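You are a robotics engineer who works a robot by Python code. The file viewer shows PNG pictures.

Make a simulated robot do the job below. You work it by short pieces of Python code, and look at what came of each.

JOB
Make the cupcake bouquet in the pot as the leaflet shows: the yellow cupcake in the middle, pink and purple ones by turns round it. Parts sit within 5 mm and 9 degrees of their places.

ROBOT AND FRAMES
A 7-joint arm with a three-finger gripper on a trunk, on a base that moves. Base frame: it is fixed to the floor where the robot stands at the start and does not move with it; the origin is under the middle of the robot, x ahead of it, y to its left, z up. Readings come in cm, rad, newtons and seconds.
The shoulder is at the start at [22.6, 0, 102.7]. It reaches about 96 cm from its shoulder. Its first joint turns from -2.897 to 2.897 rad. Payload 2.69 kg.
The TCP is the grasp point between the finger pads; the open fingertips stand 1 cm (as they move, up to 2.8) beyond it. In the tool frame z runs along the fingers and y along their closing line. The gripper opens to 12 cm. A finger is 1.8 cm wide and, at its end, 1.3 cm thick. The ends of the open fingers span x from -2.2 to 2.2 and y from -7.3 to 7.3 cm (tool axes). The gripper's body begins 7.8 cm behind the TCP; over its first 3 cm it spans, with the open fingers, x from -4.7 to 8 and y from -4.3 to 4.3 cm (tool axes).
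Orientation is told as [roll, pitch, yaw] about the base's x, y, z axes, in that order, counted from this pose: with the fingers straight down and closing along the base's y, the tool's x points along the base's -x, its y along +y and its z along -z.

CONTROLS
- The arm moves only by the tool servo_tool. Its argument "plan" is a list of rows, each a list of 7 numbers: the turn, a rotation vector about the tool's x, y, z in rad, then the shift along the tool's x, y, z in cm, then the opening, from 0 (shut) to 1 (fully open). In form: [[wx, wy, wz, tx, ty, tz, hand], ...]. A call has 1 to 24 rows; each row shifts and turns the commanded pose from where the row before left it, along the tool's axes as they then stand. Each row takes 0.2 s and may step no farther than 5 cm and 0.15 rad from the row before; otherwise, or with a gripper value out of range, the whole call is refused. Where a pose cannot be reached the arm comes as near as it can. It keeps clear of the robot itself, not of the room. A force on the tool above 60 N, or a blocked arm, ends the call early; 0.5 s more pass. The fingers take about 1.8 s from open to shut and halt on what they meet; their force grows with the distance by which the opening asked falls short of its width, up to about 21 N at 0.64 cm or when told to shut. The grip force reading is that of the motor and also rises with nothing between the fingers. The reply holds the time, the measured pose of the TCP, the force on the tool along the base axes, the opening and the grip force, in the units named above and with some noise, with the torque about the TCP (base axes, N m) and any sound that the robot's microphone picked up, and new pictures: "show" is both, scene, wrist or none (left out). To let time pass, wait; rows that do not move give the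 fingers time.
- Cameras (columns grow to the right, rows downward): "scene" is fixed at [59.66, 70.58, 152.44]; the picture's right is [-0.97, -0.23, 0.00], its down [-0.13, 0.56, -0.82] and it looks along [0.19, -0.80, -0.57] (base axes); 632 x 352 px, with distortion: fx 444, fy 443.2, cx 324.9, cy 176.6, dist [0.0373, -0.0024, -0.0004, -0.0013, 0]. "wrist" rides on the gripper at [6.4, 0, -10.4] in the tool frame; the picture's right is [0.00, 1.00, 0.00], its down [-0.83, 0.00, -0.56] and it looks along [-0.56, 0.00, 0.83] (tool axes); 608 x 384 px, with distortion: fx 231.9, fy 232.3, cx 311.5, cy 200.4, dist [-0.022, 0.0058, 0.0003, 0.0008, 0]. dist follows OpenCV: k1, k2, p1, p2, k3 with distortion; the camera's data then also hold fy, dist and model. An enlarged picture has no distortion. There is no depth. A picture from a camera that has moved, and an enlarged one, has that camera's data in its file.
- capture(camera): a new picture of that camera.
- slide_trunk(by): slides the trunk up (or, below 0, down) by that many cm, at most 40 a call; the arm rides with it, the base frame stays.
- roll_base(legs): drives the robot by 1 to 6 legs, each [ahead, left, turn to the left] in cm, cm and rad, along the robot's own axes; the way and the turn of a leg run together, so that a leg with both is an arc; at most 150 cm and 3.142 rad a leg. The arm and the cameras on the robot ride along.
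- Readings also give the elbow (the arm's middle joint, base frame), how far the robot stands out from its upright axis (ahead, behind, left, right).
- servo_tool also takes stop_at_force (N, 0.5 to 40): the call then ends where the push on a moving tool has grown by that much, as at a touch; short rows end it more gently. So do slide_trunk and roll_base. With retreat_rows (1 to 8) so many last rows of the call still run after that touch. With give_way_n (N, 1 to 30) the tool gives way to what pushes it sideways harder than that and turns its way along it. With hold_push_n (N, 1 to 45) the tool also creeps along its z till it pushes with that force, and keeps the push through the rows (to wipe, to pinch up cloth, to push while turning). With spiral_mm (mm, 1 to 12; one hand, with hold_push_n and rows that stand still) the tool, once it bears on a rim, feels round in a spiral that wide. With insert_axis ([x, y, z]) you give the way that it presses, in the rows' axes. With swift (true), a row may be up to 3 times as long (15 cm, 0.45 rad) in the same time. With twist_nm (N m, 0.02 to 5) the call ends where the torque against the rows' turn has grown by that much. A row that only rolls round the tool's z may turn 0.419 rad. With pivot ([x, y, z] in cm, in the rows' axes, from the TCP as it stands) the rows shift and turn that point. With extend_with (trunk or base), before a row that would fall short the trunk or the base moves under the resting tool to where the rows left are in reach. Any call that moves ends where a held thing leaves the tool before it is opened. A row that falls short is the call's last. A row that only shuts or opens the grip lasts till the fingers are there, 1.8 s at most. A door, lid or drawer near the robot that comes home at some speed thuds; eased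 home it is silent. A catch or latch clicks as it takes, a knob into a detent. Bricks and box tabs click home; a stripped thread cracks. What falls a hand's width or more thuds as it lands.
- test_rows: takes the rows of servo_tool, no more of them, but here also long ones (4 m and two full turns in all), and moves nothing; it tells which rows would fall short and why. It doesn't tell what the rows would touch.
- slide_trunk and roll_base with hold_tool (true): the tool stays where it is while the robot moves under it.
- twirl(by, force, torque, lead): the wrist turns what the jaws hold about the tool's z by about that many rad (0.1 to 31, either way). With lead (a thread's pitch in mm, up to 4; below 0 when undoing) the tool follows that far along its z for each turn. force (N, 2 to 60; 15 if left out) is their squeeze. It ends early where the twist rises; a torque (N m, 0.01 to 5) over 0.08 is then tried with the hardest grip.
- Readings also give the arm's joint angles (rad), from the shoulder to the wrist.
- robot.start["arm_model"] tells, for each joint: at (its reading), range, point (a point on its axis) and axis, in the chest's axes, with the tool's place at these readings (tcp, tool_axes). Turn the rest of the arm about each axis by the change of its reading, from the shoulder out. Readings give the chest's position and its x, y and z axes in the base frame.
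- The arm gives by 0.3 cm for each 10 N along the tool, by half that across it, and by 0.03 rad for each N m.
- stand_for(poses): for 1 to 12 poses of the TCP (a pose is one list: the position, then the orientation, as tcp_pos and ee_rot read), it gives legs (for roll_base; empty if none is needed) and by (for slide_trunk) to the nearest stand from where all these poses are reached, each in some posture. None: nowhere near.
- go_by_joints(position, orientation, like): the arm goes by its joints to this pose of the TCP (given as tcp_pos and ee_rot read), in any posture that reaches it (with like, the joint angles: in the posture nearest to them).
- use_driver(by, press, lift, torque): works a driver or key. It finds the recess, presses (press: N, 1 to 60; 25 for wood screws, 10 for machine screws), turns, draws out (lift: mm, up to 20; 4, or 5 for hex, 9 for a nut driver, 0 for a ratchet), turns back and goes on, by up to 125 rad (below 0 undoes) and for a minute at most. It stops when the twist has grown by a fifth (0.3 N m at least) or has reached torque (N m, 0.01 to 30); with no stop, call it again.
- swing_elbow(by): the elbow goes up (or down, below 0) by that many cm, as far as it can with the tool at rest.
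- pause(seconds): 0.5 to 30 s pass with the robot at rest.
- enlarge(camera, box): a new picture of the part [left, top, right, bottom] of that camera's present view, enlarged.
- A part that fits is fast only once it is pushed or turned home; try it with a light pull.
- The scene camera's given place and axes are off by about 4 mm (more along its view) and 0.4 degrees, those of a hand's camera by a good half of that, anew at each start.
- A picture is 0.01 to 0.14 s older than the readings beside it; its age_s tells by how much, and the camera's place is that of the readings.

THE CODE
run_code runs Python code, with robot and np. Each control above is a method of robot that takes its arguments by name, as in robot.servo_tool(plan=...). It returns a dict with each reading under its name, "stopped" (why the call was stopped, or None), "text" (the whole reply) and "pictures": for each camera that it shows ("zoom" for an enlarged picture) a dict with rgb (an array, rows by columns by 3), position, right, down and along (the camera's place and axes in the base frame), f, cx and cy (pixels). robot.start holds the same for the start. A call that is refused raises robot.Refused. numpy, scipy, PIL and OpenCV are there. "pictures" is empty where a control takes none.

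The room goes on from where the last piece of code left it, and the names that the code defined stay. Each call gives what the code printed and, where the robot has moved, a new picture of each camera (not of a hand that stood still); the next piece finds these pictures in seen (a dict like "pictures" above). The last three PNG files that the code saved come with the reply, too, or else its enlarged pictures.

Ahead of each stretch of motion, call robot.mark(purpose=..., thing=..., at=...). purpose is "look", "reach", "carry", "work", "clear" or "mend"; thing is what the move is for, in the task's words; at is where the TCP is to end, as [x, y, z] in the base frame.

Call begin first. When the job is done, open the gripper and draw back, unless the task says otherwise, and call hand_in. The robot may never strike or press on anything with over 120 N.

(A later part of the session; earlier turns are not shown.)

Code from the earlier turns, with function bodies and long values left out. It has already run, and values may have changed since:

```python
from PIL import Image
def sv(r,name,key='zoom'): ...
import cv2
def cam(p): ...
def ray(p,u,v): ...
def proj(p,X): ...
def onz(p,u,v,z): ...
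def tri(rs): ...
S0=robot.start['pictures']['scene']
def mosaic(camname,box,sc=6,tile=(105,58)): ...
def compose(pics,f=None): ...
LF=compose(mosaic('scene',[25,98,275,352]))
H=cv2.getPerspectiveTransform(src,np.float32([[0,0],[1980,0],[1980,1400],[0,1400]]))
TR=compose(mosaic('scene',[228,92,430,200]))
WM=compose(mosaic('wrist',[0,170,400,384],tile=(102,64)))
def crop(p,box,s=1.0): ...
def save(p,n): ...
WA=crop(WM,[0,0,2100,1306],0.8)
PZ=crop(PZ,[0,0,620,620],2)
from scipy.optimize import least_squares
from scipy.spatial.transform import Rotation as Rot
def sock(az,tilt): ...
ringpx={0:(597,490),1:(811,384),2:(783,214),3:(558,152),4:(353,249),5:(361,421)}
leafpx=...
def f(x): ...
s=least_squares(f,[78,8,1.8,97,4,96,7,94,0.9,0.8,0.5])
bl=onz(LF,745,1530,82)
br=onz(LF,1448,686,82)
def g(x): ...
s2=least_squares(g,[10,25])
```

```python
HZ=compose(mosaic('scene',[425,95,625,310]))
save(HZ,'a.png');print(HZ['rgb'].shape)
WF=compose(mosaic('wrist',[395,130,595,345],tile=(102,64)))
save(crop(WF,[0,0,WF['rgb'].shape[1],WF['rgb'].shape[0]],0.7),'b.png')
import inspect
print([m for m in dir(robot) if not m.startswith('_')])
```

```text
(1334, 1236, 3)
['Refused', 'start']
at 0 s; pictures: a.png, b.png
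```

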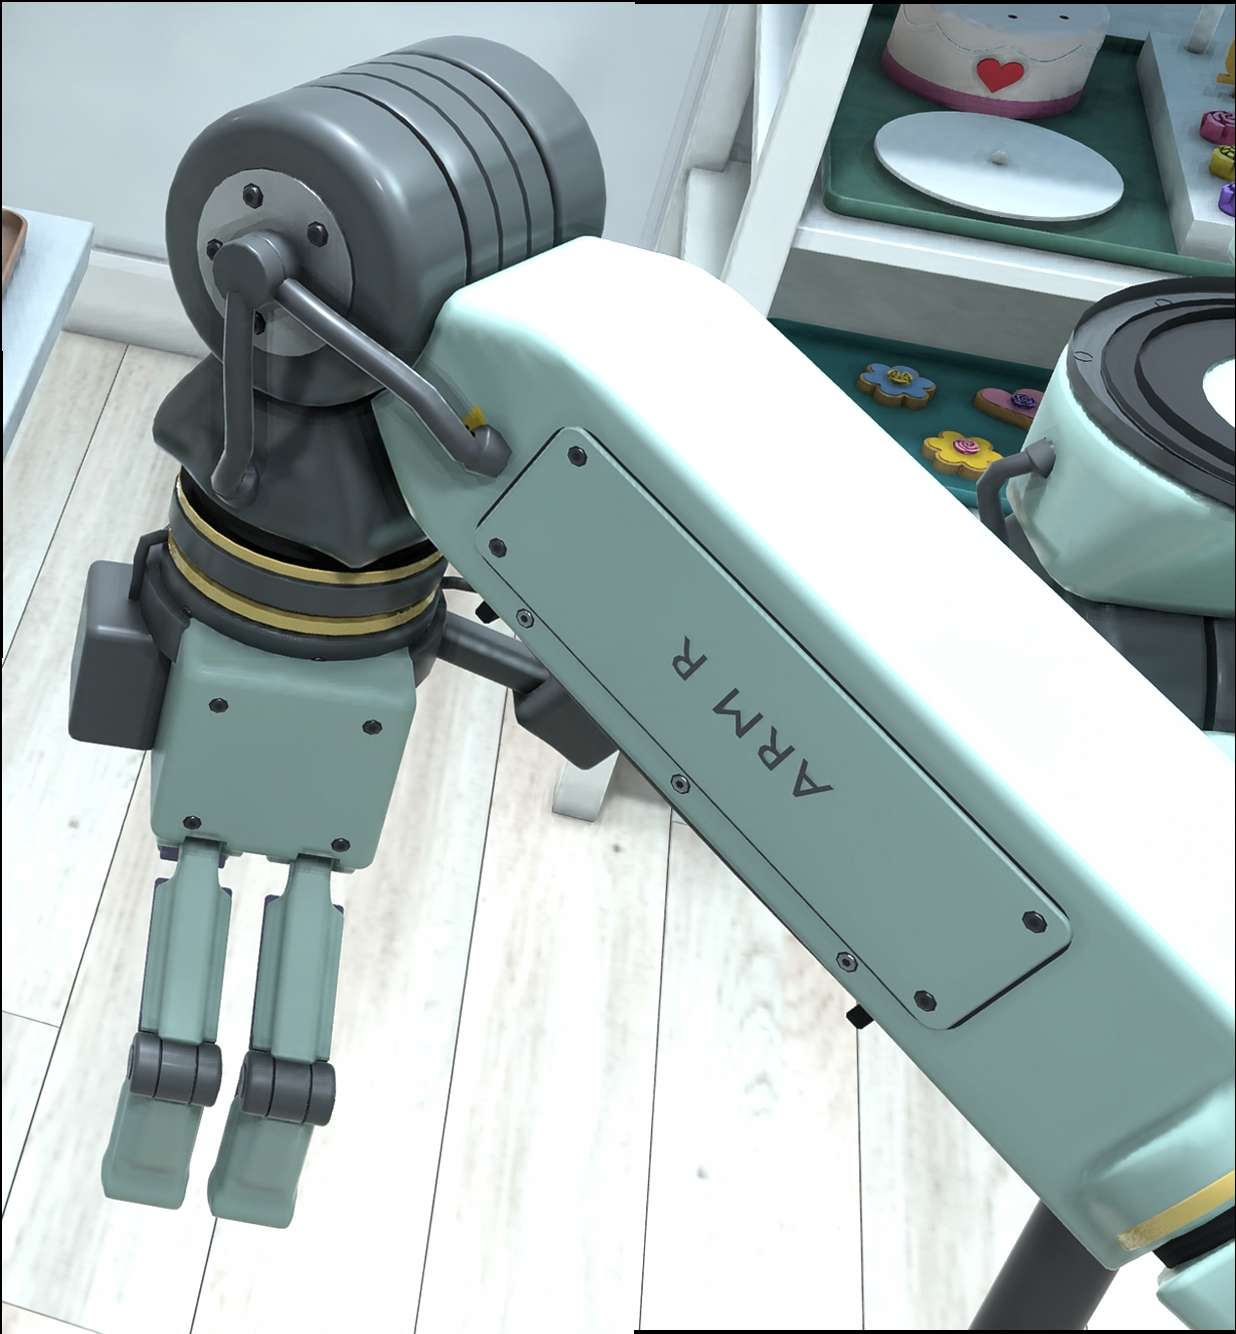

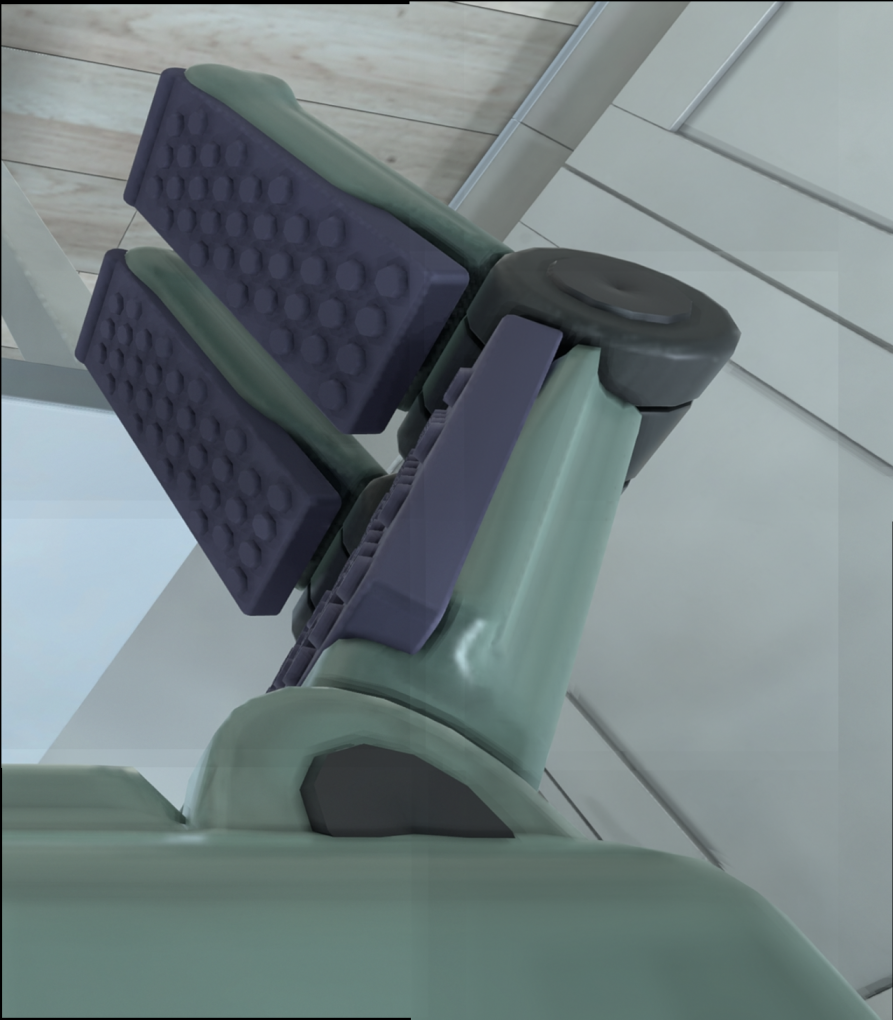

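```python
AM=robot.start['arm_model']
Q0=np.array(AM['at']);PT=np.array(AM['point'],float);AX=np.array(AM['axis'],float);AX/=np.linalg.norm(AX,axis=1)[:,None]
LIM=np.array(AM['range']);T0=np.array(AM['tcp'],float);R0=np.array(AM['tool_axes'],float).T
D=np.diag([-1.,1,-1])
def Rfrom(e): return Rot.from_euler('xyz',e).as_matrix()@D
def efrom(R): return Rot.from_matrix(R@D).as_euler('xyz')
KS=[np.array([[0,-a[2],a[1]],[a[2],0,-a[0]],[-a[1],a[0],0]]) for a in AX];KS2=[k@k for k in KS]
def Rz(a): return np.array([[np.cos(a),-np.sin(a),0],[np.sin(a),np.cos(a),0],[0,0,1]])
def Ry(a): return Rot.from_rotvec([0,a,0]).as_matrix()
def Rx(a): return Rot.from_rotvec([a,0,0]).as_matrix()
def fk(q,base):
    R=Rz(base[2]);p=np.array([base[0],base[1],base[3] if len(base)>3 else 102.78])+R@[12.53,0,0]
    P=np.zeros((7,3));A=np.zeros((7,3))
    for i in range(7):
        P[i]=p+R@PT[i];A[i]=R@AX[i];d=q[i]-Q0[i]
        Ri=np.eye(3)+np.sin(d)*KS[i]+(1-np.cos(d))*KS2[i]
        p=p+R@(PT[i]-Ri@PT[i]);R=R@Ri
    return p+R@T0,R@R0,P,A
def rv(R):
    v=np.array([R[2,1]-R[1,2],R[0,2]-R[2,0],R[1,0]-R[0,1]])/2;s=np.linalg.norm(v);c=(np.trace(R)-1)/2
    if s<1e-6: return v if c>0 else Rot.from_matrix(R).as_rotvec()
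    return v/s*np.arctan2(s,c)
def ik(p,R,q,base,it=60,ns=0.15):
    q=np.array(q,float);mid=LIM.mean(1);half=(LIM[:,1]-LIM[:,0])/2
    for k in range(it):
        t,Rt,P,A=fk(q,base)
        e=np.r_[(p-t)/30,rv(R@Rt.T)]
        J=np.vstack([np.cross(A,t-P).T/30,A.T])
        m=np.minimum(q-LIM[:,0],LIM[:,1]-q)
        g=-np.sign(q-mid)*np.exp(-m/0.25)
        Ji=J.T@np.linalg.inv(J@J.T+1e-3*np.eye(6))
        dq=Ji@e+(ns*(np.eye(7)-Ji@J)@g if k<it-4 else 0)
        n=np.abs(dq).max()
        if n>0.4:dq*=0.4/n
        q=np.clip(q+dq,LIM[:,0],LIM[:,1])
    t,Rt,P,A=fk(q,base)
    err=np.linalg.norm(p-t)+30*np.linalg.norm(rv(R@Rt.T))
    return q,err,np.minimum(q-LIM[:,0],LIM[:,1]-q).min()
print(fk(Q0,[0.09,-0.05,0.003])[:3])
POT=np.array([78.64,8.12,0]);TL=np.radians(54)
def leafpose(az,beta,flip,out=0):
    r,t,a,n=sock(np.radians(az),TL)
    R=np.stack([-t,n,-a],1)
    if flip:R=R@Rz(np.pi)
    R=R@Ry(np.radians(beta))
    g=POT+6.75*r+[0,0,93.9]+a*(5.0+out)   # pinch point
    return g-R[:,2]*1.7,R
rng=np.random.default_rng(0)
seeds=[Q0,np.array([1.6,1.7,-1,2.2,-1,1.9,0]),np.array([-0.8,2.0,0.5,1.3,0.5,1.2,0]),np.array([0.8,2.0,-0.5,1.3,-0.5,1.2,0])]
import time
t0=time.time()
for bx in (0,12,24):
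  print('base x',bx)
  for az in (200,260,140,320,80,20):
    row=[]
    for beta in (-50,-25,0,25,50):
        p,R=leafpose(az,beta,0,2)
        o=[]
        for sd in seeds[:2]:
            best=-1
            for q7 in(-1.5,1.5):
                s_=sd.copy();s_[6]=q7
                q,e,m=ik(p,R,s_,[bx,0,0],it=40)
                if e<0.2 and m>best: best=m;bq=q
            o.append('%.2f(%4.1f,%4.1f)'%(best,bq[0],bq[6]) if best>=0 else '      -        ')
        row.append('/'.join(o))
    print(az,' | '.join(row))
print(time.time()-t0)
```

```text
(array([ 50.24,  15.33, 100.07]), array([[-1., -0.,  0.],
       [-0.,  1.,  0.],
       [ 0.,  0., -1.]]), array([[ 22.62,   0.02, 112.78],
       [ 22.62,   0.02, 102.78],
       [ 22.09,  10.71, 104.2 ],
       [ 23.79,  35.55, 109.45],
       [ 33.41,  30.9 , 115.04],
       [ 50.24,  15.33, 123.61],
       [ 50.24,  15.33, 116.61]]))
base x 0
200 0.12(-1.7,-2.1)/0.01( 0.6, 0.3) |       -        /      -         | 0.00(-1.3, 2.9)/0.00( 1.3,-0.7) | 0.05(-0.9, 2.7)/0.22( 1.4,-1.3) |       -        /0.51( 1.3,-1.8)
260 0.23(-0.8, 2.3)/0.26( 1.4,-1.7) | 0.08(-0.5, 2.2)/0.61( 1.3,-2.2) | 0.00(-0.3, 2.3)/0.48( 1.1,-2.5) |       -        /0.11( 0.9,-2.7) |       -        /      -        
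140 0.28(-1.3,-0.4)/      -         | 0.51(-1.5,-0.9)/      -         | 0.53(-1.6,-1.2)/0.04( 0.3, 0.7) | 0.19(-1.7,-1.7)/0.19( 0.6, 0.6) |       -        /      -        
320 0.01(-0.0, 2.1)/0.31( 0.8, 2.7) |       -        /      -         |       -        /      -         |       -        /      -         |       -        /      -        
80       -        /      -         |       -        /      -         |       -        /      -         | 0.52(-1.2, 0.0)/0.01(-0.2, 0.9) | 0.75(-1.3,-0.4)/0.07(-0.0, 1.1)
20       -        /      -         |       -        /      -         |       -        /      -         |       -        /      -         |       -        /      -        
base x 12
200       -        /      -         |       -        /      -         |       -        /      -         |       -        /      -         |       -        /0.18( 1.6,-1.7)
260       -        /      -         |       -        /0.27( 1.6,-2.1) |       -        /0.51( 1.4,-2.3) |       -        /0.25( 1.2,-2.5) |       -        /0.01( 0.8, 3.0)
140 0.34(-1.6,-0.5)/      -         | 0.50(-1.9,-0.6)/      -         | 0.28(-1.9,-1.2)/      -         |       -        /      -         |       -        /      -        
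320       -        /0.32( 1.2, 2.7) |       -        /0.28( 0.9, 2.7) |       -        /      -         |       -        /      -         |       -        /      -        
80       -        /      -         |       -        /      -         | 0.15(-1.2, 0.1)/      -         | 0.55(-1.6,-0.0)/      -         | 0.65(-1.6,-0.4)/      -        
20       -        /      -         |       -        /      -         |       -        /      -         |       -        /      -         |       -        /      -        
base x 24
200       -        /      -         |       -        /      -         |       -        /      -         |       -        /      -         |       -        /      -        
260       -        /      -         |       -        /0.01( 1.9,-2.1) |       -        /0.31( 1.7,-2.3) |       -        /0.29( 1.5,-2.4) |       -        /0.07( 1.3,-2.6)
140 0.30(-2.0,-0.5)/      -         | 0.41(-2.3,-0.6)/      -         | 0.14(-2.3,-1.1)/      -         |       -        /      -         |       -        /      -        
320       -        /0.31( 1.5, 2.7) |       -        /0.24( 1.2, 2.8) |       -        /0.15( 0.9, 2.7) |       -        /      -         |       -        /      -        
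80       -        /      -         |       -        /      -         | 0.22(-1.6, 0.1)/      -         | 0.57(-1.9,-0.0)/      -         | 0.43(-1.9,-0.5)/      -        
20       -        /0.12( 0.6, 2.4) |       -        /      -         |       -        /      -         |       -        /      -         | 0.24(-1.3, 0.5)/      -        
7.330148935317993
at 0 s; pictures: none, as the robot has not moved
```

```python
import os
print(os.cpu_count())
# vectorised feasibility by sampling the elbow swivel: precompute joint 1-4 solutions for a wrist point
def fkb(Q,base,n=7):
    N=len(Q);R=np.tile(Rz(base[2]),(N,1,1));p=np.tile(np.array([base[0],base[1],base[3] if len(base)>3 else 102.78])+Rz(base[2])@[12.53,0,0],(N,1))
    P=np.zeros((N,7,3));A=np.zeros((N,7,3))
    for i in range(7):
        P[:,i]=p+R@PT[i];A[:,i]=R@AX[i];d=(Q[:,i]-Q0[i])[:,None,None]
        Ri=np.eye(3)+np.sin(d)*KS[i]+(1-np.cos(d))*KS2[i]
        p=p+np.einsum('nij,nj->ni',R,PT[i]-Ri@PT[i]);R=R@Ri
    return p+R@T0,R@R0,P,A
def ikb(p,R,Q,base,it=40,ns=0.12,free7=False):
    Q=np.array(Q,float);mid=LIM.mean(1);L=LIM.copy()
    if free7:L[6]=[-99,99]
    for k in range(it+1):
        t,Rt,P,A=fkb(Q,base)
        e=np.c_[(p-t)/30,Rot.from_matrix(R@Rt.transpose(0,2,1)).as_rotvec()]
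        m=np.minimum(Q-L[:,0],L[:,1]-Q)
        if k==it:break
        J=np.concatenate([np.cross(A,t[:,None]-P)/30,A],2).transpose(0,2,1)
        g=-np.sign(Q-mid)*np.exp(-m/0.2)
        Ji=J.transpose(0,2,1)@np.linalg.inv(J@J.transpose(0,2,1)+1e-3*np.eye(6))
        dq=np.einsum('nij,nj->ni',Ji,e)
        if k<it-4:dq+=ns*np.einsum('nij,nj->ni',np.eye(7)-Ji@J,g)
        dq*=np.minimum(1,0.4/np.maximum(np.abs(dq).max(1),1e-9))[:,None]
        Q=np.clip(Q+dq,L[:,0],L[:,1])
    err=30*np.linalg.norm(e,axis=1)
    return Q,np.where(err<0.2,m.min(1),-1),P
TC=np.radians(28)
def cuppose(az,out,roll=0,tilt=TC):
    r,t,a,n=sock(np.radians(az),tilt)
    R=np.stack([-t,n,-a],1)@Rz(np.radians(roll))
    return POT+4.11*r+[0,0,95.35]+a*out,R
GX=np.arange(0,31,5);GY=np.arange(20,-41,-10)
G=np.array([[x,y,0] for y in GY for x in GX],float)
def gridm(p,R,fam):
    sd=np.array([-1.2,1.9,1.0,1.7,1.0,1.6,0]) if fam=='L' else np.array([1.2,1.9,-1.0,1.7,-1.0,1.6,0])
    Q,m,P=ikb(p-G,np.tile(R,(len(G),1,1)),np.tile(sd,(len(G),1)),[0,0,0,103.5],free7=True)
    ok=(Q[:,2]>0) if fam=='L' else (Q[:,2]<0)
    return np.where(ok,m,-1)
for fam in 'LR':
    ms=[np.minimum(gridm(*cuppose(az,7),fam),gridm(*cuppose(az,11),fam)) for az in (350,50,110,170,230,290)]
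    print(fam,'cups az 350,50,110,170,230,290; cols x',GX)
    for i,y in enumerate(GY): print('%4d'%y,' | '.join(' '.join('%2d'%(m[i*len(GX)+j]*100) if m[i*len(GX)+j]>=0 else ' -' for m in ms) for j in range(len(GX))))
```

```text
2
L cups az 350,50,110,170,230,290; cols x [ 0  5 10 15 20 25 30]
  20  -  - 37 30  8  - |  -  9 38 29  6  - |  - 15 39 23  4  - |  - 20 39 11  2  - |  - 23 25  0  1  - |  1 26 13  -  0  - |  5 29  1  -  -  -
  10  -  - 37 33 11  - |  -  2 38 32  9  - |  -  9 40 19  7  - |  - 13 41  7  5  - |  - 16 35  -  4  - |  0 18 23  -  3  - |  1 19 12  -  -  -
   0  -  - 35 34 14  0 |  -  - 37 34 13  0 |  -  1 39 25 11  - |  -  5 39 13 10  - |  -  8 39  3  9  - |  - 10 37  -  1  - |  - 11 31  -  -  -
 -10  -  - 27 36 19  3 |  -  - 29 37 18  1 |  -  - 30 37 17  0 |  -  - 30 28 16  0 |  -  0 30 19 11  0 |  -  2 28 12  0  0 |  -  3 26  6  -  0
 -20  -  -  9 37 24  6 |  -  - 17 38 23  4 |  -  - 19 40 23  3 |  -  - 21 41 23  2 |  -  - 21 42 19  2 |  -  - 20 35  9  2 |  -  - 19 31  0  2
 -30  -  -  - 37 27  9 |  -  -  - 39 28  8 |  -  -  - 40 28  7 |  -  -  5 41 29  6 |  -  -  9 43 29  6 |  -  - 10 45 27  6 |  -  - 10 41 19  6
 -40  -  -  - 35 29  - |  -  -  - 37 30 14 |  -  -  - 38 31 12 |  -  -  - 40 32 11 |  -  -  - 41 33 11 |  -  -  - 40 34 11 |  -  -  - 37 37 11
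R cups az 350,50,110,170,230,290; cols x [ 0  5 10 15 20 25 30]
  20  -  -  9 35 36  - |  -  -  8 35 37  1 |  -  -  6 23 36  8 |  -  -  5 11 36 11 |  -  -  5  0 34 13 |  -  -  4  - 31 14 |  0  -  1  - 24 14
  10  -  -  6 30 41  4 |  -  -  4 28 41 12 |  -  -  3 19 41 16 |  -  -  2  7 34 18 |  0  -  1  - 22 20 |  1  -  0  - 12 21 |  4  -  0  -  3 21
   0  -  -  4 25 45 13 |  -  -  2 23 45 18 |  -  -  0 20 38 22 |  -  -  0 13 24 24 |  3  -  -  3 12 26 |  6  -  -  -  1 27 |  9  -  -  -  - 27
 -10  -  -  4 21 46 18 |  -  -  1 18 46 23 |  -  -  0 16 37 27 |  1  -  - 13 23 29 |  6  -  - 10 11 31 | 10  -  -  7  0 33 | 15  -  -  5  - 31
 -20  -  -  0 19 42 22 |  -  -  1 16 41 27 |  -  -  0 13 40 31 |  0  -  - 11 31 34 |  8  -  -  8 19 36 | 13  -  -  6  9 38 | 18  -  -  4  0 36
 -30  -  -  - 18 39 24 |  -  -  - 16 38 30 |  -  -  - 13 37 34 |  -  -  - 10 35 37 |  5  -  -  8 33 40 | 14  -  -  6 27 42 | 20  -  -  4 19 45
 -40  -  -  - 18 36  - |  -  -  - 16 35 31 |  -  -  - 14 34 36 |  -  -  - 12 33 40 |  -  -  -  9 31 43 |  5  -  -  7 29 45 | 17  -  -  5 27 46
at 0 s; pictures: none, as the robot has not moved
```

```python
CA=crop(TR,[890,260,1110,560],4);save(CA,'a.png')
CB=crop(TR,[470,165,770,420],4);save(CB,'b.png')
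Lf=cv2.warpPerspective(LF['rgb'],np.diag([3,3,1.])@H,(5940,4200),flags=cv2.INTER_CUBIC)
save(np.hstack([Lf[2940:4090,950:2150],Lf[2940:4090,3800:5000]])[:, :],'t.png')
Image.open('t.png').resize((1800,862)).save('c.png')
```

```text
at 0 s; pictures: a.png, b.png, c.png
```

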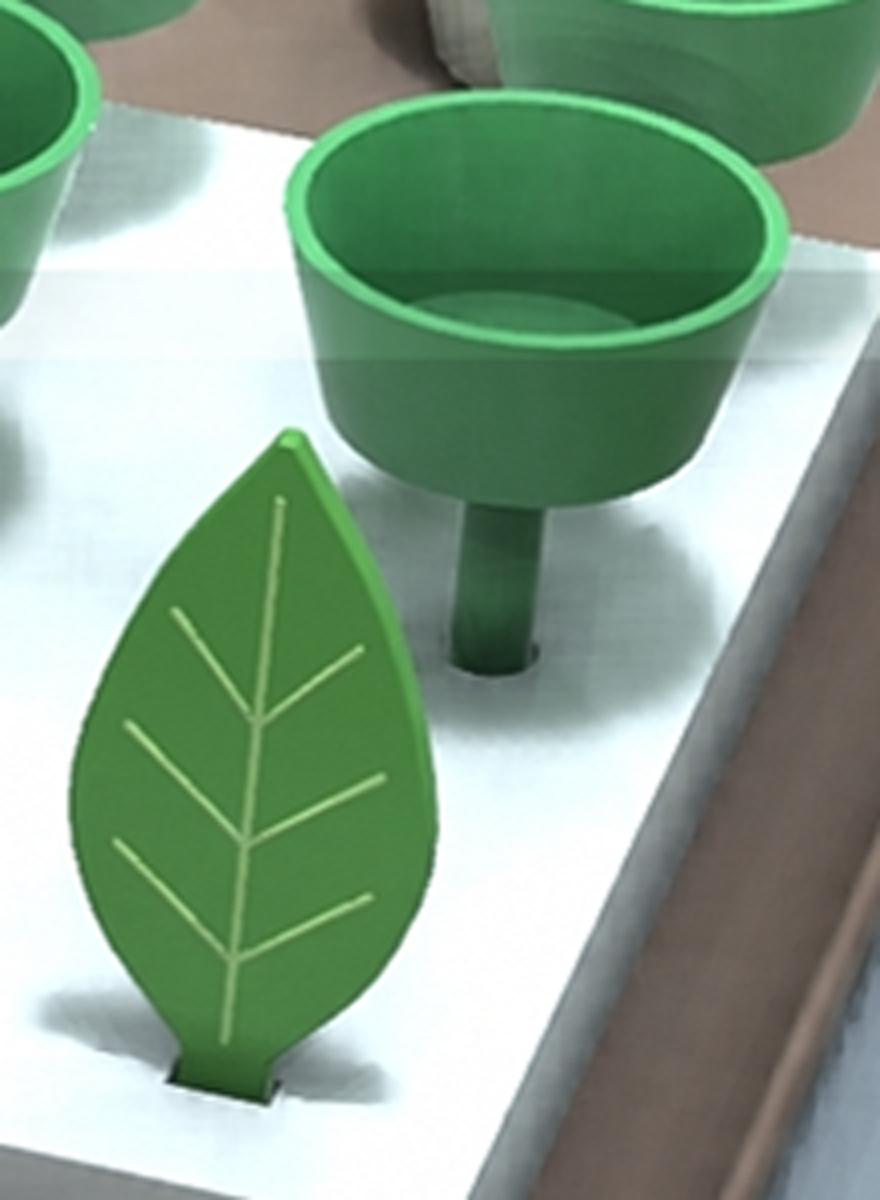

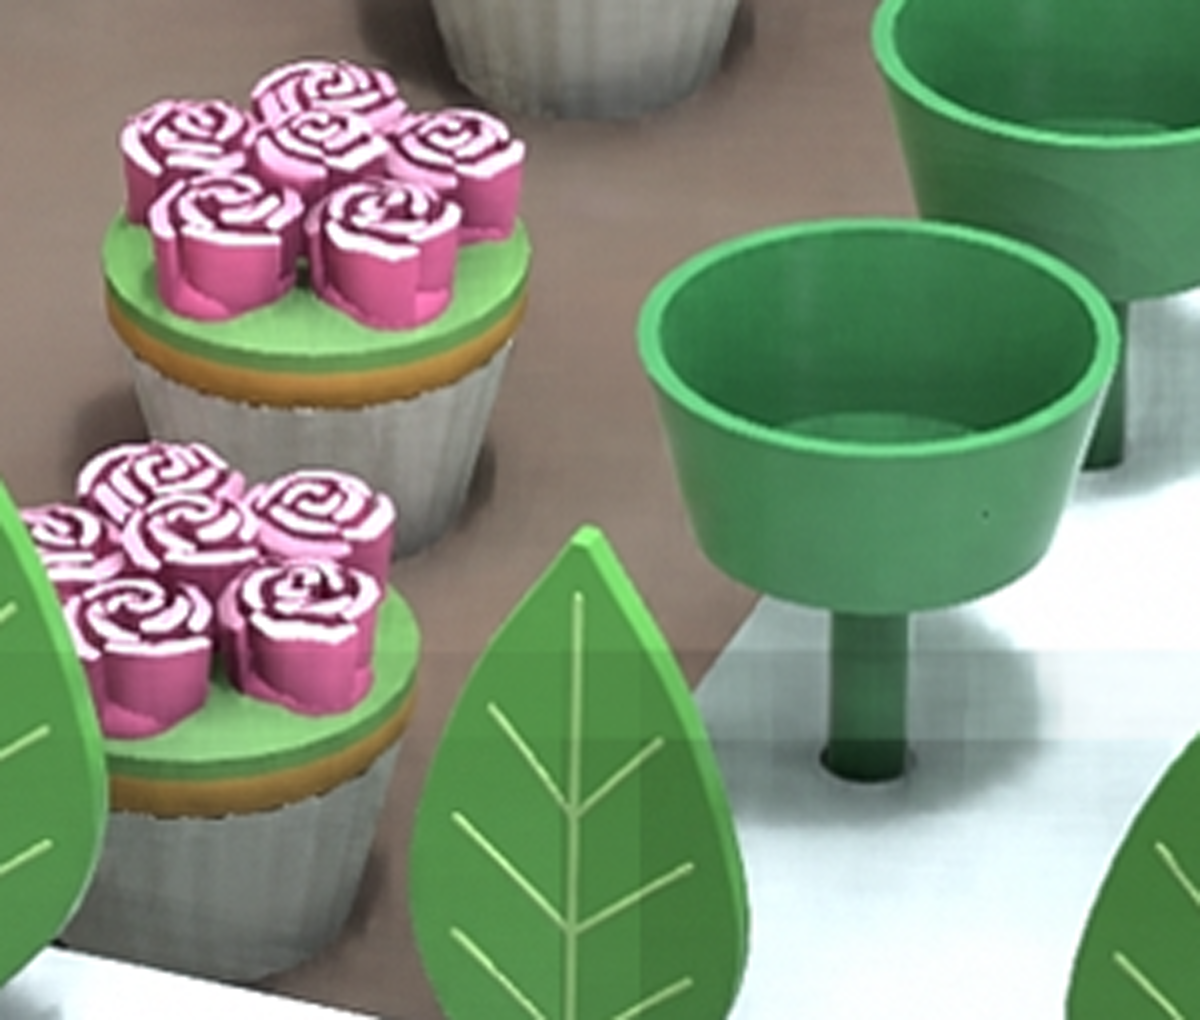

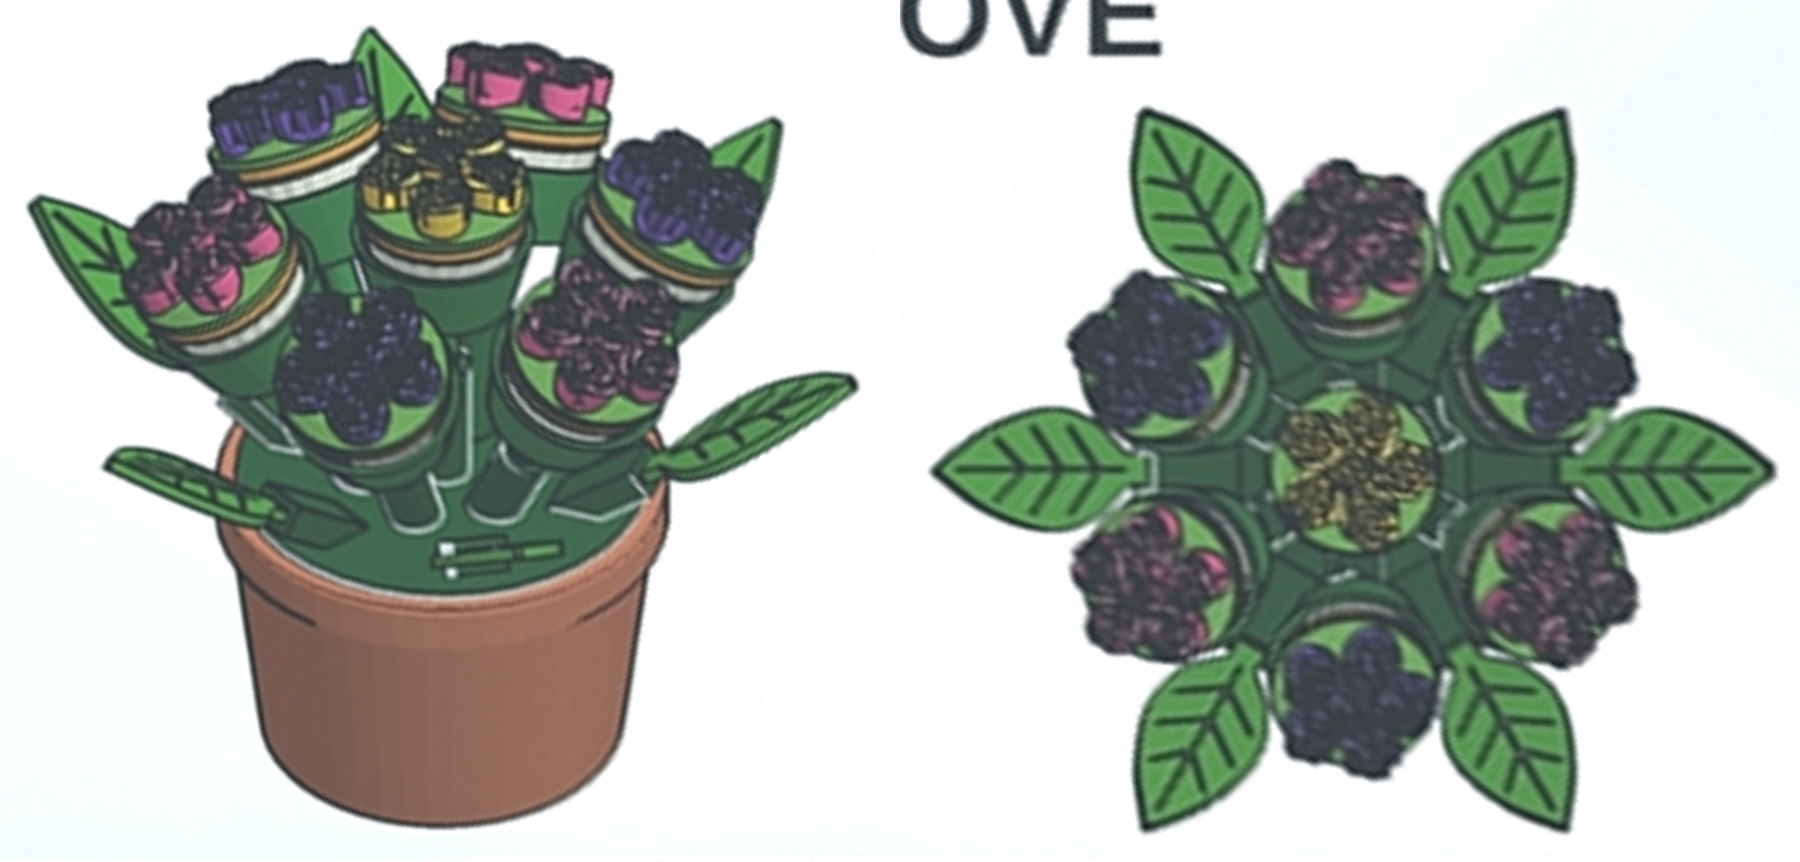

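```python
def radz(p,pts,c,z): return np.array([np.linalg.norm(onz(p,u,v,z)[:2]-c) for u,v in pts])
def linedist(p,pt,c,ax=np.array([0,0,1.])):
    o,d=ray(p,*pt);n=np.cross(d,ax);n/=np.linalg.norm(n);return (np.array([c[0],c[1],c[2] if len(c)>2 else 0])-o)@n
def f(x):
    c=x[:2];R1,z1,R2,z2,rs,R3,z3,Ri=x[2:]
    return np.r_[radz(CB,[(638,335),(1120,340),(875,219),(885,459),(700,418),(1060,420),(720,250),(1040,252)],c,z1)-R1,
      radz(CB,[(880,613),(720,565),(1035,562),(800,603),(960,603)],c,z2)-R2,
      radz(CB,[(866,782),(820,760),(915,764)],c,84.95)-0.5,
      abs(linedist(CB,(831,680),c))-rs,abs(linedist(CB,(910,680),c))-rs,
      abs(linedist(CB,(697,535),c))-R2-0.03,abs(linedist(CB,(1057,530),c))-R2-0.03,
      radz(CB,[(875,412),(785,428),(975,428)],c,z3)-R3,(R3-R2+0.2),
      radz(CB,[(659,335),(1099,340),(875,231),(885,446)],c,z1)-Ri]
s=least_squares(f,[79.9,-37.6,2.6,91,2,88.5,.4,1.8,88.8,2.4]);print(s.x);print(s.fun)
def f(x):
    c=x[:2];R1,z1,R2,z2=x[2:]
    return np.r_[radz(CB,[(103,255),(531,255),(320,357),(160,325),(470,325)],c,z1)-R1,
      radz(CB,[(320,408),(170,380),(465,378)],c,z2)-R2,abs(linedist(CB,(515,342),c))-R2-0.05,(z1-86.3)*3]
s=least_squares(f,[86,-45,2.3,86.5,2.2,85.5]);print(s.x);print(s.fun)
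# leaf outline
b=onz(CA,222,1092,84.95);e=np.array([np.cos(-0.152),np.sin(-0.152),0]);nn=np.array([-e[1],e[0],0])
def onpl(p,u,v,P,n):
    o,d=ray(p,u,v);return o+d*((P-o)@n)/(d@n)
b=onz(CA,218,1096,84.95)
for pt in [(290,440),(180,555),(110,670),(70,800),(100,925),(178,1048),(172,1085),(264,1104),(268,1063),(380,965),(428,840),(400,680),(345,540),(165,1081),(277,1106)]:
    X=onpl(CA,*pt,b,nn)-b;print(pt,round(X@e,2),round(X[2],2))
# ring socket tilt from the seam lines
def f(x):
    tl,L=x[:2];res=[]
    for k,(a1,a2) in {1:((686,476),(768,522)),2:((671,364),(745,397)),4:((475,381),(420,416)),5:((489,508),(405,540))}.items(): pass
    for k,pts in {1:[(763,365),(686,476),(855,420),(770,522)],2:[(735,203),(671,364),(828,245),(780,330)],4:[(395,228),(475,381),(308,280),(355,368)],5:[(405,390),(489,508),(323,456),(400,540)]}.items():
        r,t,a,n=sock(np.radians(110+60*k),tl);c=POT+4.11*r+[0,0,95.35]
        res+=[abs(linedist(PZ,pt,c,a))-L for pt in pts]
    return res
s=least_squares(f,[0.5,0.7]);print(np.degrees(s.x[0]),s.x,s.fun)
print('hole',radz(PZ,[(543,266),(607,266),(575,246),(575,287)],POT[:2],96.39),'outer',radz(PZ,[(523,266),(627,266),(575,232),(575,303)],POT[:2],96.39))
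o,d=ray(PZ,580,443);print('seam z',[ (z,round(float(radz(PZ,[(580,443)],POT[:2],z)[0]),2)) for z in np.arange(92.6,93.8,0.1)])
```

```text
[ 79.84 -37.62   2.83  90.75   2.09  88.26   0.47   1.89  88.67   2.57]
[-0.   -0.02  0.03  0.02  0.03 -0.03 -0.05  0.01  0.01  0.01 -0.02 -0.   -0.   -0.01  0.09  0.06  0.01 -0.01 -0.02  0.03  0.   -0.06  0.06 -0.
  0.02 -0.    0.   -0.02]
[ 88.71 -45.97   2.72  86.3    2.5   85.42]
[-0.01  0.01 -0.   -0.    0.   -0.04  0.03  0.04 -0.02  0.  ]
(290, 440) -0.11 8.41
(180, 555) 0.95 6.74
(110, 670) 1.6 5.14
(70, 800) 1.91 3.4
(100, 925) 1.47 1.88
(178, 1048) 0.49 0.51
(172, 1085) 0.52 0.01
(264, 1104) -0.51 0.03
(268, 1063) -0.51 0.57
(380, 965) -1.62 2.15
(428, 840) -1.99 3.86
(400, 680) -1.52 5.77
(345, 540) -0.79 7.34
(165, 1081) 0.6 0.04
(277, 1106) -0.66 0.04
25.619083447741886 [0.45 0.79] [ 0.    0.01  0.1  -0.05  0.02  0.03  0.07 -0.14  0.02 -0.01  0.03  0.05  0.02 -0.12  0.03 -0.04]
hole [0.52 0.51 0.49 0.51] outer [0.83 0.83 0.84 0.89]
seam z [(np.float64(92.6), 0.03), (np.float64(92.69999999999999), 0.12), (np.float64(92.79999999999998), 0.23), (np.float64(92.89999999999998), 0.34), (np.float64(92.99999999999997), 0.45), (np.float64(93.09999999999997), 0.56), (np.float64(93.19999999999996), 0.67), (np.float64(93.29999999999995), 0.78), (np.float64(93.39999999999995), 0.89), (np.float64(93.49999999999994), 0.99), (np.float64(93.59999999999994), 1.1), (np.float64(93.69999999999993), 1.21), (np.float64(93.79999999999993), 1.32)]
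at 0 s; pictures: none, as the robot has not moved
```

```python
GX=np.arange(-10,31,5);GY=np.array([10,0,-10,-20,-30,-40])
G=np.array([[x,y,0] for y in GY for x in GX],float)
def show(ms,title):
    print(title,'cols x',GX)
    for i,y in enumerate(GY): print('%4d'%y,' | '.join(' '.join('%2d'%(m[i*len(GX)+j]*100) if m[i*len(GX)+j]>=0 else ' -' for m in ms) for j in range(len(GX))))
for az,bs in {200:(-50,-35,-20,0),260:(-60,-45,-30),320:(-70,-60,-50,-40),20:(30,45,60),80:(0,15,30,45),140:(-30,-15,0,15)}.items():
    ms=[np.minimum(gridm(*leafpose(az,b,0,0),'L'),gridm(*leafpose(az,b,0,4),'L')) for b in bs]
    show(ms,'L leaf %d betas %s'%(az,bs))
```

```text
L leaf 200 betas (-50, -35, -20, 0) cols x [-10  -5   0   5  10  15  20  25  30]
  10  - 18 19 28 |  -  3  5 19 |  -  -  -  6 |  -  -  -  - |  -  -  -  - |  -  -  -  - |  -  -  -  - |  -  -  -  - |  -  -  -  -
   0 34 23 19 25 | 20  9  5 10 |  7  -  -  - |  -  -  -  - |  -  -  -  - |  -  -  -  - |  -  -  -  - |  -  -  -  - |  -  -  -  -
 -10 52 38 28 26 | 39 25 15 12 | 28 13  2  - | 18  3  -  - | 10  -  -  - |  5  -  -  - |  1  -  -  - |  0  -  -  - |  2  -  -  -
 -20 71 55 45 36 | 65 47 33 22 | 55 37 22 10 | 46 28 13  - | 39 22  6  - | 34 17  1  - | 32 15  -  - | 30 15  -  - | 23 17  0  -
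 -30 73 64 53 51 | 76 67 55 41 | 78 66 47 30 | 79 58 39 20 | 72 52 33 13 | 61 48 29  7 | 50 41 27  4 | 41 33 28  3 | 32 27 26  4
 -40 66 67 60 53 | 68 69 62 55 | 67 72 65 55 | 63 74 69 47 | 58 74 65 40 | 53 64 55 36 | 46 55 46 33 | 39 46 38 32 | 31 39 32 28
L leaf 260 betas (-60, -45, -30) cols x [-10  -5   0   5  10  15  20  25  30]
  10 20 19 16 | 23 13 10 | 15  9  6 |  8  5  1 |  2  0  - |  -  -  - |  -  -  - |  -  -  - |  -  -  -
   0 12 25 19 | 13 18 13 | 15 14  8 |  0  9  4 |  -  2  0 |  -  -  - |  -  -  - |  -  -  - |  -  -  -
 -10  4 26 25 |  4 28 19 |  4 22 14 |  -  7 10 |  -  -  7 |  -  -  - |  -  -  - |  -  -  - |  -  -  -
 -20  4 21 30 |  4 21 29 |  5 21 25 |  -  6 21 |  -  -  6 |  -  -  - |  -  -  - |  -  -  - |  -  -  -
 -30 17 20 35 | 19 20 35 | 23 21 36 | 12 14 25 |  0  1 10 |  -  -  - |  -  -  - |  -  -  - |  -  -  -
 -40 35 26 38 | 38 27 40 | 43 30 41 | 33 31 37 | 23 19 24 | 14  9 12 |  8  1  1 |  4  -  - |  3  -  -
L leaf 320 betas (-70, -60, -50, -40) cols x [-10  -5   0   5  10  15  20  25  30]
  10  -  -  -  - |  9  -  -  - |  4  1  -  - |  0  -  -  - |  -  -  -  - |  -  -  -  - |  -  -  -  - |  -  -  -  - |  -  -  -  -
   0 23  -  -  - | 13 11  -  - |  7  6  2  - |  3  2  0  - |  -  -  -  - |  -  -  -  - |  -  -  -  - |  -  -  -  - |  -  -  -  -
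 -10 29 26  -  - | 19 17 14  - | 12 11  9  4 |  6  6  5  2 |  1  1  1  0 |  -  -  -  - |  -  -  -  - |  -  -  -  - |  -  -  -  -
 -20 31  -  -  - | 25 25  -  - | 20 17 15 11 | 13 11 10  8 |  7  6  5  4 |  2  1  1  0 |  -  -  -  - |  -  -  -  - |  -  -  -  -
 -30 32  -  -  - | 27 29  -  - | 23 24 25  - | 21 20 18 15 | 19 15 12 10 | 14 10  8  6 | 10  6  5  3 |  6  4  2  0 |  -  1  0  -
 -40 35 16  -  - | 29 33 37  - | 26 28 29 33 | 24 25 25 25 | 21 24 22 20 | 18 23 19 15 | 15 22 15 12 | 11 19 13  9 |  6 18 12  8
L leaf 20 betas (30, 45, 60) cols x [-10  -5   0   5  10  15  20  25  30]
  10  -  -  - |  -  -  - |  -  -  - |  -  - 16 |  -  1 33 |  - 17 40 |  6 25 45 | 14 30 48 | 19 33 49
   0  -  -  - |  -  -  - |  -  -  - |  -  -  - |  -  -  2 |  -  - 18 |  -  5 25 |  - 12 28 |  3 16 30
 -10  -  -  - |  -  -  - |  -  -  - |  -  -  - |  -  -  - |  -  -  - |  -  -  - |  -  -  6 |  -  - 10
 -20  -  -  - |  -  -  - |  -  -  - |  -  -  - |  -  -  - |  -  -  - |  -  -  - |  -  -  - |  -  -  -
 -30  -  -  - |  -  -  - |  -  -  - |  -  -  - |  -  -  - |  -  -  - |  -  -  - |  -  -  - |  -  -  -
 -40  -  -  - |  -  -  - |  -  -  - |  -  -  - |  -  -  - |  -  -  - |  -  -  - |  -  -  - |  -  -  -
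L leaf 80 betas (0, 15, 30, 45) cols x [-10  -5   0   5  10  15  20  25  30]
  10  -  - 62 75 |  - 34 67 78 |  8 42 71 76 | 20 46 72 61 | 26 48 69 47 | 29 49 55 34 | 31 48 42 23 | 31 47 31 14 | 30 37 22  6
   0  -  -  - 72 |  -  - 46 77 |  - 18 51 80 |  - 26 53 80 |  6 30 53 71 | 12 32 52 59 | 15 32 50 49 | 16 31 47 41 | 16 29 42 35
 -10  -  -  -  - |  -  -  - 56 |  -  - 22 60 |  -  - 31 61 |  -  6 34 59 |  - 12 35 57 |  - 15 34 53 |  - 15 32 49 |  0 15 29 44
 -20  -  -  -  - |  -  -  -  - |  -  -  -  - |  -  -  - 34 |  -  -  - 37 |  -  -  8 38 |  -  - 12 36 |  -  - 13 33 |  -  - 12 30
 -30  -  -  -  - |  -  -  -  - |  -  -  -  - |  -  -  -  - |  -  -  -  - |  -  -  -  - |  -  -  -  - |  -  -  -  2 |  -  -  -  4
 -40  -  -  -  - |  -  -  -  - |  -  -  -  - |  -  -  -  - |  -  -  -  - |  -  -  -  - |  -  -  -  - |  -  -  -  - |  -  -  -  -
L leaf 140 betas (-30, -15, 0, 15) cols x [-10  -5   0   5  10  15  20  25  30]
  10 62 61 55 40 | 64 62 45 26 | 67 52 31 13 | 59 39 19  1 | 46 27  7  - | 34 16  -  - | 23  6  -  - | 14  -  -  - |  7  -  -  -
   0 49 63 62 56 | 52 65 64 43 | 53 67 52 31 | 52 62 40 19 | 50 50 29  9 | 47 40 20  0 | 43 32 13  - | 37 26  9  - | 29 21  6  -
 -10 22 55 64 64 | 29 56 67 66 | 32 56 69 53 | 32 54 66 43 | 32 51 56 34 | 30 47 49 27 | 26 42 43 22 | 22 36 39 20 | 18 29 37 19
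 -20  - 27 62 67 |  - 34 64 70 |  1 36 62 73 |  8 36 59 73 | 11 34 56 65 | 11 32 51 58 |  9 28 46 54 |  7 24 39 48 |  4 20 33 39
 -30  -  -  - 64 |  -  - 41 67 |  -  - 42 70 |  -  3 42 69 |  - 10 40 65 |  - 11 37 59 |  - 10 33 53 |  -  8 29 47 |  -  5 24 40
 -40  -  -  -  - |  -  -  - 16 |  -  -  - 52 |  -  -  - 51 |  -  -  - 49 |  -  -  2 45 |  -  -  6 41 |  -  -  5 36 |  -  -  1 30
at 0 s; pictures: none, as the robot has not moved
```

```python
for i in range(5):
    r=robot.capture(camera='wrist');p=r['pictures']['wrist']
    print(r.get('tcp_pos'),r.get('ee_rot'),p['position'],np.array(p['along']).tolist(),np.array(p['right']).tolist(),r.get('clock'))
print(r['text'],r.keys())
print('shelf leg',onz(HZ,580,820,0))
r=robot.test_rows(plan=[[0,0,0,-10,-20,-5,0.5]]);print(r)
```

```text
None None [ 44.    15.33 110.43] [0.5553, 0.0032, -0.8316] [-0.0056, 1.0, 0.0001] None
None None [ 44.    15.33 110.43] [0.5553, 0.0032, -0.8316] [-0.0056, 1.0, 0.0001] None
None None [ 44.    15.33 110.43] [0.5553, 0.0032, -0.8316] [-0.0056, 1.0, 0.0001] None
None None [ 44.    15.33 110.43] [0.5553, 0.0032, -0.8316] [-0.0056, 1.0, 0.0001] None
None None [ 44.    15.33 110.43] [0.5553, 0.0032, -0.8316] [-0.0056, 1.0, 0.0001] None
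taken dict_keys(['stopped', 'text', 'taken', 'pictures'])
shelf leg [   1.41 -118.62    0.  ]
{'stopped': None, 'text': 'every row is in reach', 'every row is in reach': '', 'pictures': {}}
at 0 s; pictures: scene, wrist
```

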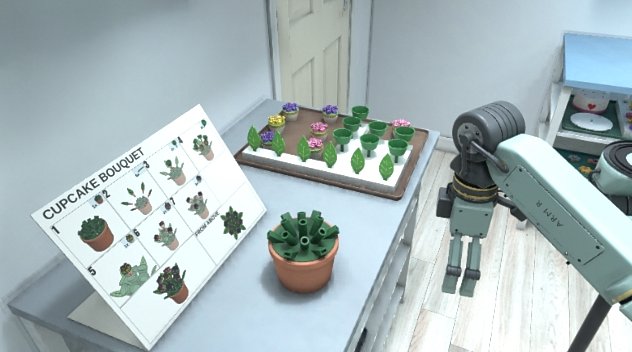

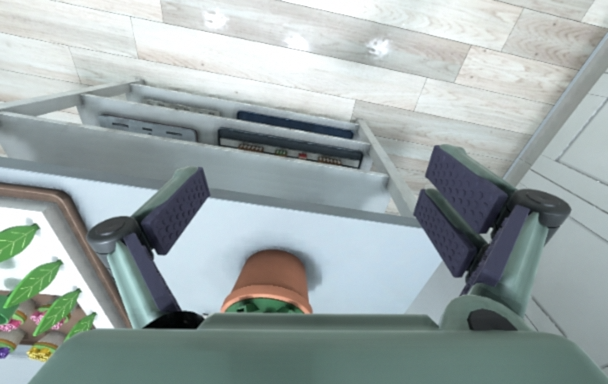

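```python
def solve(p,R,base,fam='L',free7=True):
    sd=np.array([-1.2,1.9,1.0,1.7,1.0,1.6,0]) if fam=='L' else np.array([1.2,1.9,-1.0,1.7,-1.0,1.6,0])
    Q,m,P=ikb(p[None],R[None],sd[None],base,it=60,free7=free7)
    q=Q[0];q[6]=(q[6]+np.pi)%(2*np.pi)-np.pi
    return q,m[0],P[0]
ROW=-0.152
LEAF=[np.array([65.95+7.69*i,-25.5-1.17*i,84.95]) for i in range(6)]
def pickpose(i,beta,h=4.8):
    R=Rz(ROW)@D@Ry(np.radians(beta));return LEAF[i]+[0,0,h]-R[:,2]*1.7,R
for base in ([0,-22,0],[-3,-32,0]):
  print('base',base)
  for az,b,fl in [(140,-15,0),(140,0,0),(140,15,1),(140,25,1),(200,-40,0),(200,-20,0),(200,10,1),(260,-20,0),(260,-30,0),(320,-45,0),(320,-55,0)]:
    p,R=leafpose(az,b,0,1)
    if fl:R=R@Rz(np.pi)
    q,m,P=solve(p,R,base);print(az,b,fl,q,round(m,2),'elbow',P[3].round(0),'wrist',P[5].round(0))
  for i,b in [(0,-15),(1,-20),(2,-30),(3,-55)]:
    q,m,P=solve(*pickpose(i,b),base);print('pick',i,b,q,round(m,2),P[3].round(0))
for base in ([20,3,0],[25,-5,0]):
  print('base',base)
  for az,b,fl in [(80,20,1),(80,40,1),(20,45,1),(20,55,1)]:
    p,R=leafpose(az,b,0,1)
    if fl:R=R@Rz(np.pi)
    q,m,P=solve(p,R,base);print(az,b,fl,q,round(m,2),'elbow',P[3].round(0),'wrist',P[5].round(0))
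  for i,b in [(4,-30),(5,-55)]:
    q,m,P=solve(*pickpose(i,b),base);print('pick',i,b,q,round(m,2),P[3].round(0))
```

```text
base [0, -22, 0]
140 -15 0 [-1.47  1.6   1.33  0.99  0.71  1.64 -0.39] 0.37 elbow [ 29.  13. 105.] wrist [ 59.  33. 112.]
140 0 0 [-1.65  1.49  1.21  1.36  0.95  1.37 -0.59] 0.64 elbow [ 23.  14. 101.] wrist [ 54.  29. 112.]
140 15 1 [-1.68  1.23  0.97  1.65  1.41  1.33  2.28] 0.68 elbow [22. 13. 93.] wrist [ 50.  23. 112.]
140 25 1 [-1.76  1.2   1.02  1.83  1.58  1.19  2.13] 0.74 elbow [19. 12. 91.] wrist [ 49.  19. 111.]
200 -40 0 [-1.94  1.44  1.33  2.02  1.1   0.84 -1.49] 0.55 elbow [13. 13. 99.] wrist [ 47.  14. 109.]
200 -20 0 [-1.96  1.57  1.32  2.24  1.66  0.81 -2.12] 0.33 elbow [ 12.  13. 104.] wrist [ 47.   6. 111.]
200 10 1 [-1.7   1.64  1.29  2.39  2.23  1.42  0.41] 0.18 elbow [ 21.  14. 106.] wrist [ 50.  -7. 112.]
260 -20 0 [-1.09  1.92  1.54  2.06  2.18  1.78  2.59] 0.22 elbow [ 41.   6. 115.] wrist [ 65. -21. 111.]
260 -30 0 [-1.21  1.83  1.49  2.18  2.33  1.68  2.63] 0.33 elbow [ 38.   9. 112.] wrist [ 61. -19. 110.]
320 -45 0 [-0.48  1.95  2.07  1.12  2.02  1.86  2.25] 0.15 elbow [ 54.  -9. 115.] wrist [ 87. -22. 108.]
320 -55 0 [-0.59  1.95  2.    1.34  2.19  1.83  2.17] 0.17 elbow [ 53.  -6. 115.] wrist [ 83. -23. 106.]
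pick 0 -15 [-1.05  1.71  1.31  2.21  1.53  1.57  2.12] 0.36 [ 43.   7. 109.]
pick 1 -20 [-0.94  1.67  1.34  2.03  1.66  1.53  2.2 ] 0.48 [ 46.   5. 107.]
pick 2 -30 [-0.87  1.61  1.37  1.91  1.87  1.41  2.24] 0.55 [ 48.   3. 105.]
pick 3 -55 [-0.89  1.6   1.55  1.95  2.38  1.05  2.  ] 0.48 [ 48.   4. 104.]
base [-3, -32, 0]
140 -15 0 [-1.24  1.63  1.22  0.43  0.83  1.88 -0.2 ] -1.0 elbow [ 34.   1. 106.] wrist [ 56.  29. 112.]
140 0 0 [-1.36  1.6   1.24  0.65  0.89  1.59 -0.26] 0.41 elbow [ 30.   2. 105.] wrist [ 54.  29. 112.]
140 15 1 [-1.52  1.34  0.92  1.17  1.35  1.39  2.57] 0.61 elbow [24.  3. 97.] wrist [ 50.  23. 112.]
140 25 1 [-1.61  1.28  0.95  1.4   1.49  1.22  2.42] 0.78 elbow [21.  3. 94.] wrist [ 49.  19. 111.]
200 -40 0 [-1.81  1.42  1.27  1.64  1.    1.   -1.24] 0.74 elbow [14.  4. 98.] wrist [ 47.  14. 109.]
200 -20 0 [-1.88  1.54  1.32  1.91  1.47  0.83 -1.76] 0.63 elbow [ 12.   3. 102.] wrist [ 47.   6. 111.]
200 10 1 [-1.73  1.55  1.3   2.14  2.23  1.27  0.69] 0.43 elbow [ 17.   4. 103.] wrist [ 50.  -7. 112.]
260 -20 0 [-1.22  1.81  1.52  1.91  2.31  1.63  2.82] 0.35 elbow [ 35.  -0. 112.] wrist [ 65. -21. 111.]
260 -30 0 [-1.34  1.75  1.48  2.02  2.41  1.48  2.85] 0.42 elbow [ 31.   2. 109.] wrist [ 61. -19. 110.]
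320 -45 0 [-0.53  1.84  2.    0.85  2.2   1.71  2.46] 0.3 elbow [ 51. -17. 111.] wrist [ 87. -22. 108.]
320 -55 0 [-0.67  1.86  1.96  1.14  2.33  1.67  2.35] 0.3 elbow [ 49. -13. 112.] wrist [ 83. -23. 106.]
pick 0 -15 [-1.24  1.67  1.31  2.09  1.53  1.55  2.42] 0.46 [ 34.   1. 107.]
pick 1 -20 [-1.1   1.63  1.33  1.91  1.65  1.5   2.47] 0.5 [ 39.  -2. 106.]
pick 2 -30 [-1.01  1.57  1.34  1.79  1.83  1.37  2.5 ] 0.6 [ 42.  -3. 103.]
pick 3 -55 [-1.04  1.55  1.52  1.83  2.25  0.9   2.27] 0.61 [ 41.  -3. 102.]
base [20, 3, 0]
80 20 1 [-1.63  1.29  1.1   1.8   0.84  1.62  2.8 ] 0.39 elbow [44. 38. 94.] wrist [ 75.  40. 111.]
80 40 1 [-1.75  1.02  0.97  2.06  1.1   1.48  2.65] 0.51 elbow [40. 35. 85.] wrist [ 67.  38. 109.]
20 45 1 [-1.12  1.55  1.41  1.24  0.48  1.84 -2.71] 0.17 elbow [ 61.  34. 103.] wrist [ 97.  34. 108.]
20 55 1 [-1.2   1.36  1.21  1.36  0.61  1.75 -2.86] 0.25 elbow [59. 35. 96.] wrist [ 93.  36. 106.]
pick 4 -30 [-0.22  1.72  1.48  1.7   1.92  1.52  1.8 ] 0.44 [ 78.   7. 109.]
pick 5 -55 [-0.22  1.73  1.67  1.74  2.4   1.32  1.6 ] 0.44 [ 78.   7. 108.]
base [25, -5, 0]
80 20 1 [-1.8   1.44  1.23  1.67  0.68  1.7   3.05] 0.31 elbow [43. 31. 99.] wrist [ 75.  40. 111.]
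80 40 1 [-1.9   1.09  1.    1.9   0.94  1.59  2.84] 0.42 elbow [40. 27. 88.] wrist [ 67.  38. 109.]
20 45 1 [-1.28  1.69  1.59  1.22  0.34  1.93 -2.52] 0.08 elbow [ 61.  28. 107.] wrist [ 97.  34. 108.]
20 55 1 [-1.37  1.5   1.39  1.31  0.43  1.84 -2.68] 0.16 elbow [ 58.  30. 101.] wrist [ 93.  36. 106.]
pick 4 -30 [-0.46  1.72  1.43  2.02  1.89  1.55  1.73] 0.44 [ 81.   8. 109.]
pick 5 -55 [-0.46  1.72  1.62  2.06  2.43  1.4   1.56] 0.43 [ 81.   8. 108.]
at 0 s; pictures: none, as the robot has not moved
```

```python
LOG=[]
def rd(r,quiet=False):
    global LAST
    LAST=r;LOG.append({k:v for k,v in r.items() if k!='pictures'})
    if not quiet:
        print('stop:',r['stopped'],'| t',r['clock'],'tcp',r['tcp_pos'],'rot',r['ee_rot'],'F',r['contact_force'],'M',r['wrist_torque'],'w',r['grip_width'],'gf',r['grip_force'])
        print('   q',r['joint angles'],'elbow',r['elbow'],'base',r['robot x, y, heading'],'chest',r['chest position'])
        known=('clock','tcp_pos','ee_rot','contact_force','wrist_torque','grip_','joint angles','elbow','trunk travel','robot x','stands out','chest')
        ex=[l for l in r['text'].split('\n') if not l.startswith(known)]
        if ex: print('   ',ex)
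    return r
robot.mark(purpose='reach',thing='first leaf',at=[66,-25.5,91])
r=rd(robot.roll_base(legs=[[0,-26,0]]))
p=robot.capture(camera='wrist')['pictures']['wrist']
print({k:np.array(v).tolist() for k,v in p.items() if k not in('rgb','dist')})
```

```text
stop: None | t 2.7 tcp [50.32, -11.06, 99.92] rot [0.0, -0.001, -0.002] F [0.3, 0.2, 0.5] M [-0.03, 0.01, -0.01] w 12.02 gf 0.0
   q [-1.618, 1.703, 0.984, 2.236, 1.08, 1.929, 2.393] elbow [23.89, 9.22, 109.64] base [0.2, -26.17, -0.0] chest [12.67, -26.18, 102.72]
{'position': [44.08, -10.96, 110.37], 'right': [-0.0037, 1.0, 0.0004], 'down': [0.8317, 0.0028, 0.5551], 'along': [0.5551, 0.0024, -0.8318], 'f': 231.9, 'cx': 311.5, 'cy': 200.4, 'fy': 232.3, 'model': 'radial', 'age_s': 0.025}
at 3 s; pictures: scene, wrist
```

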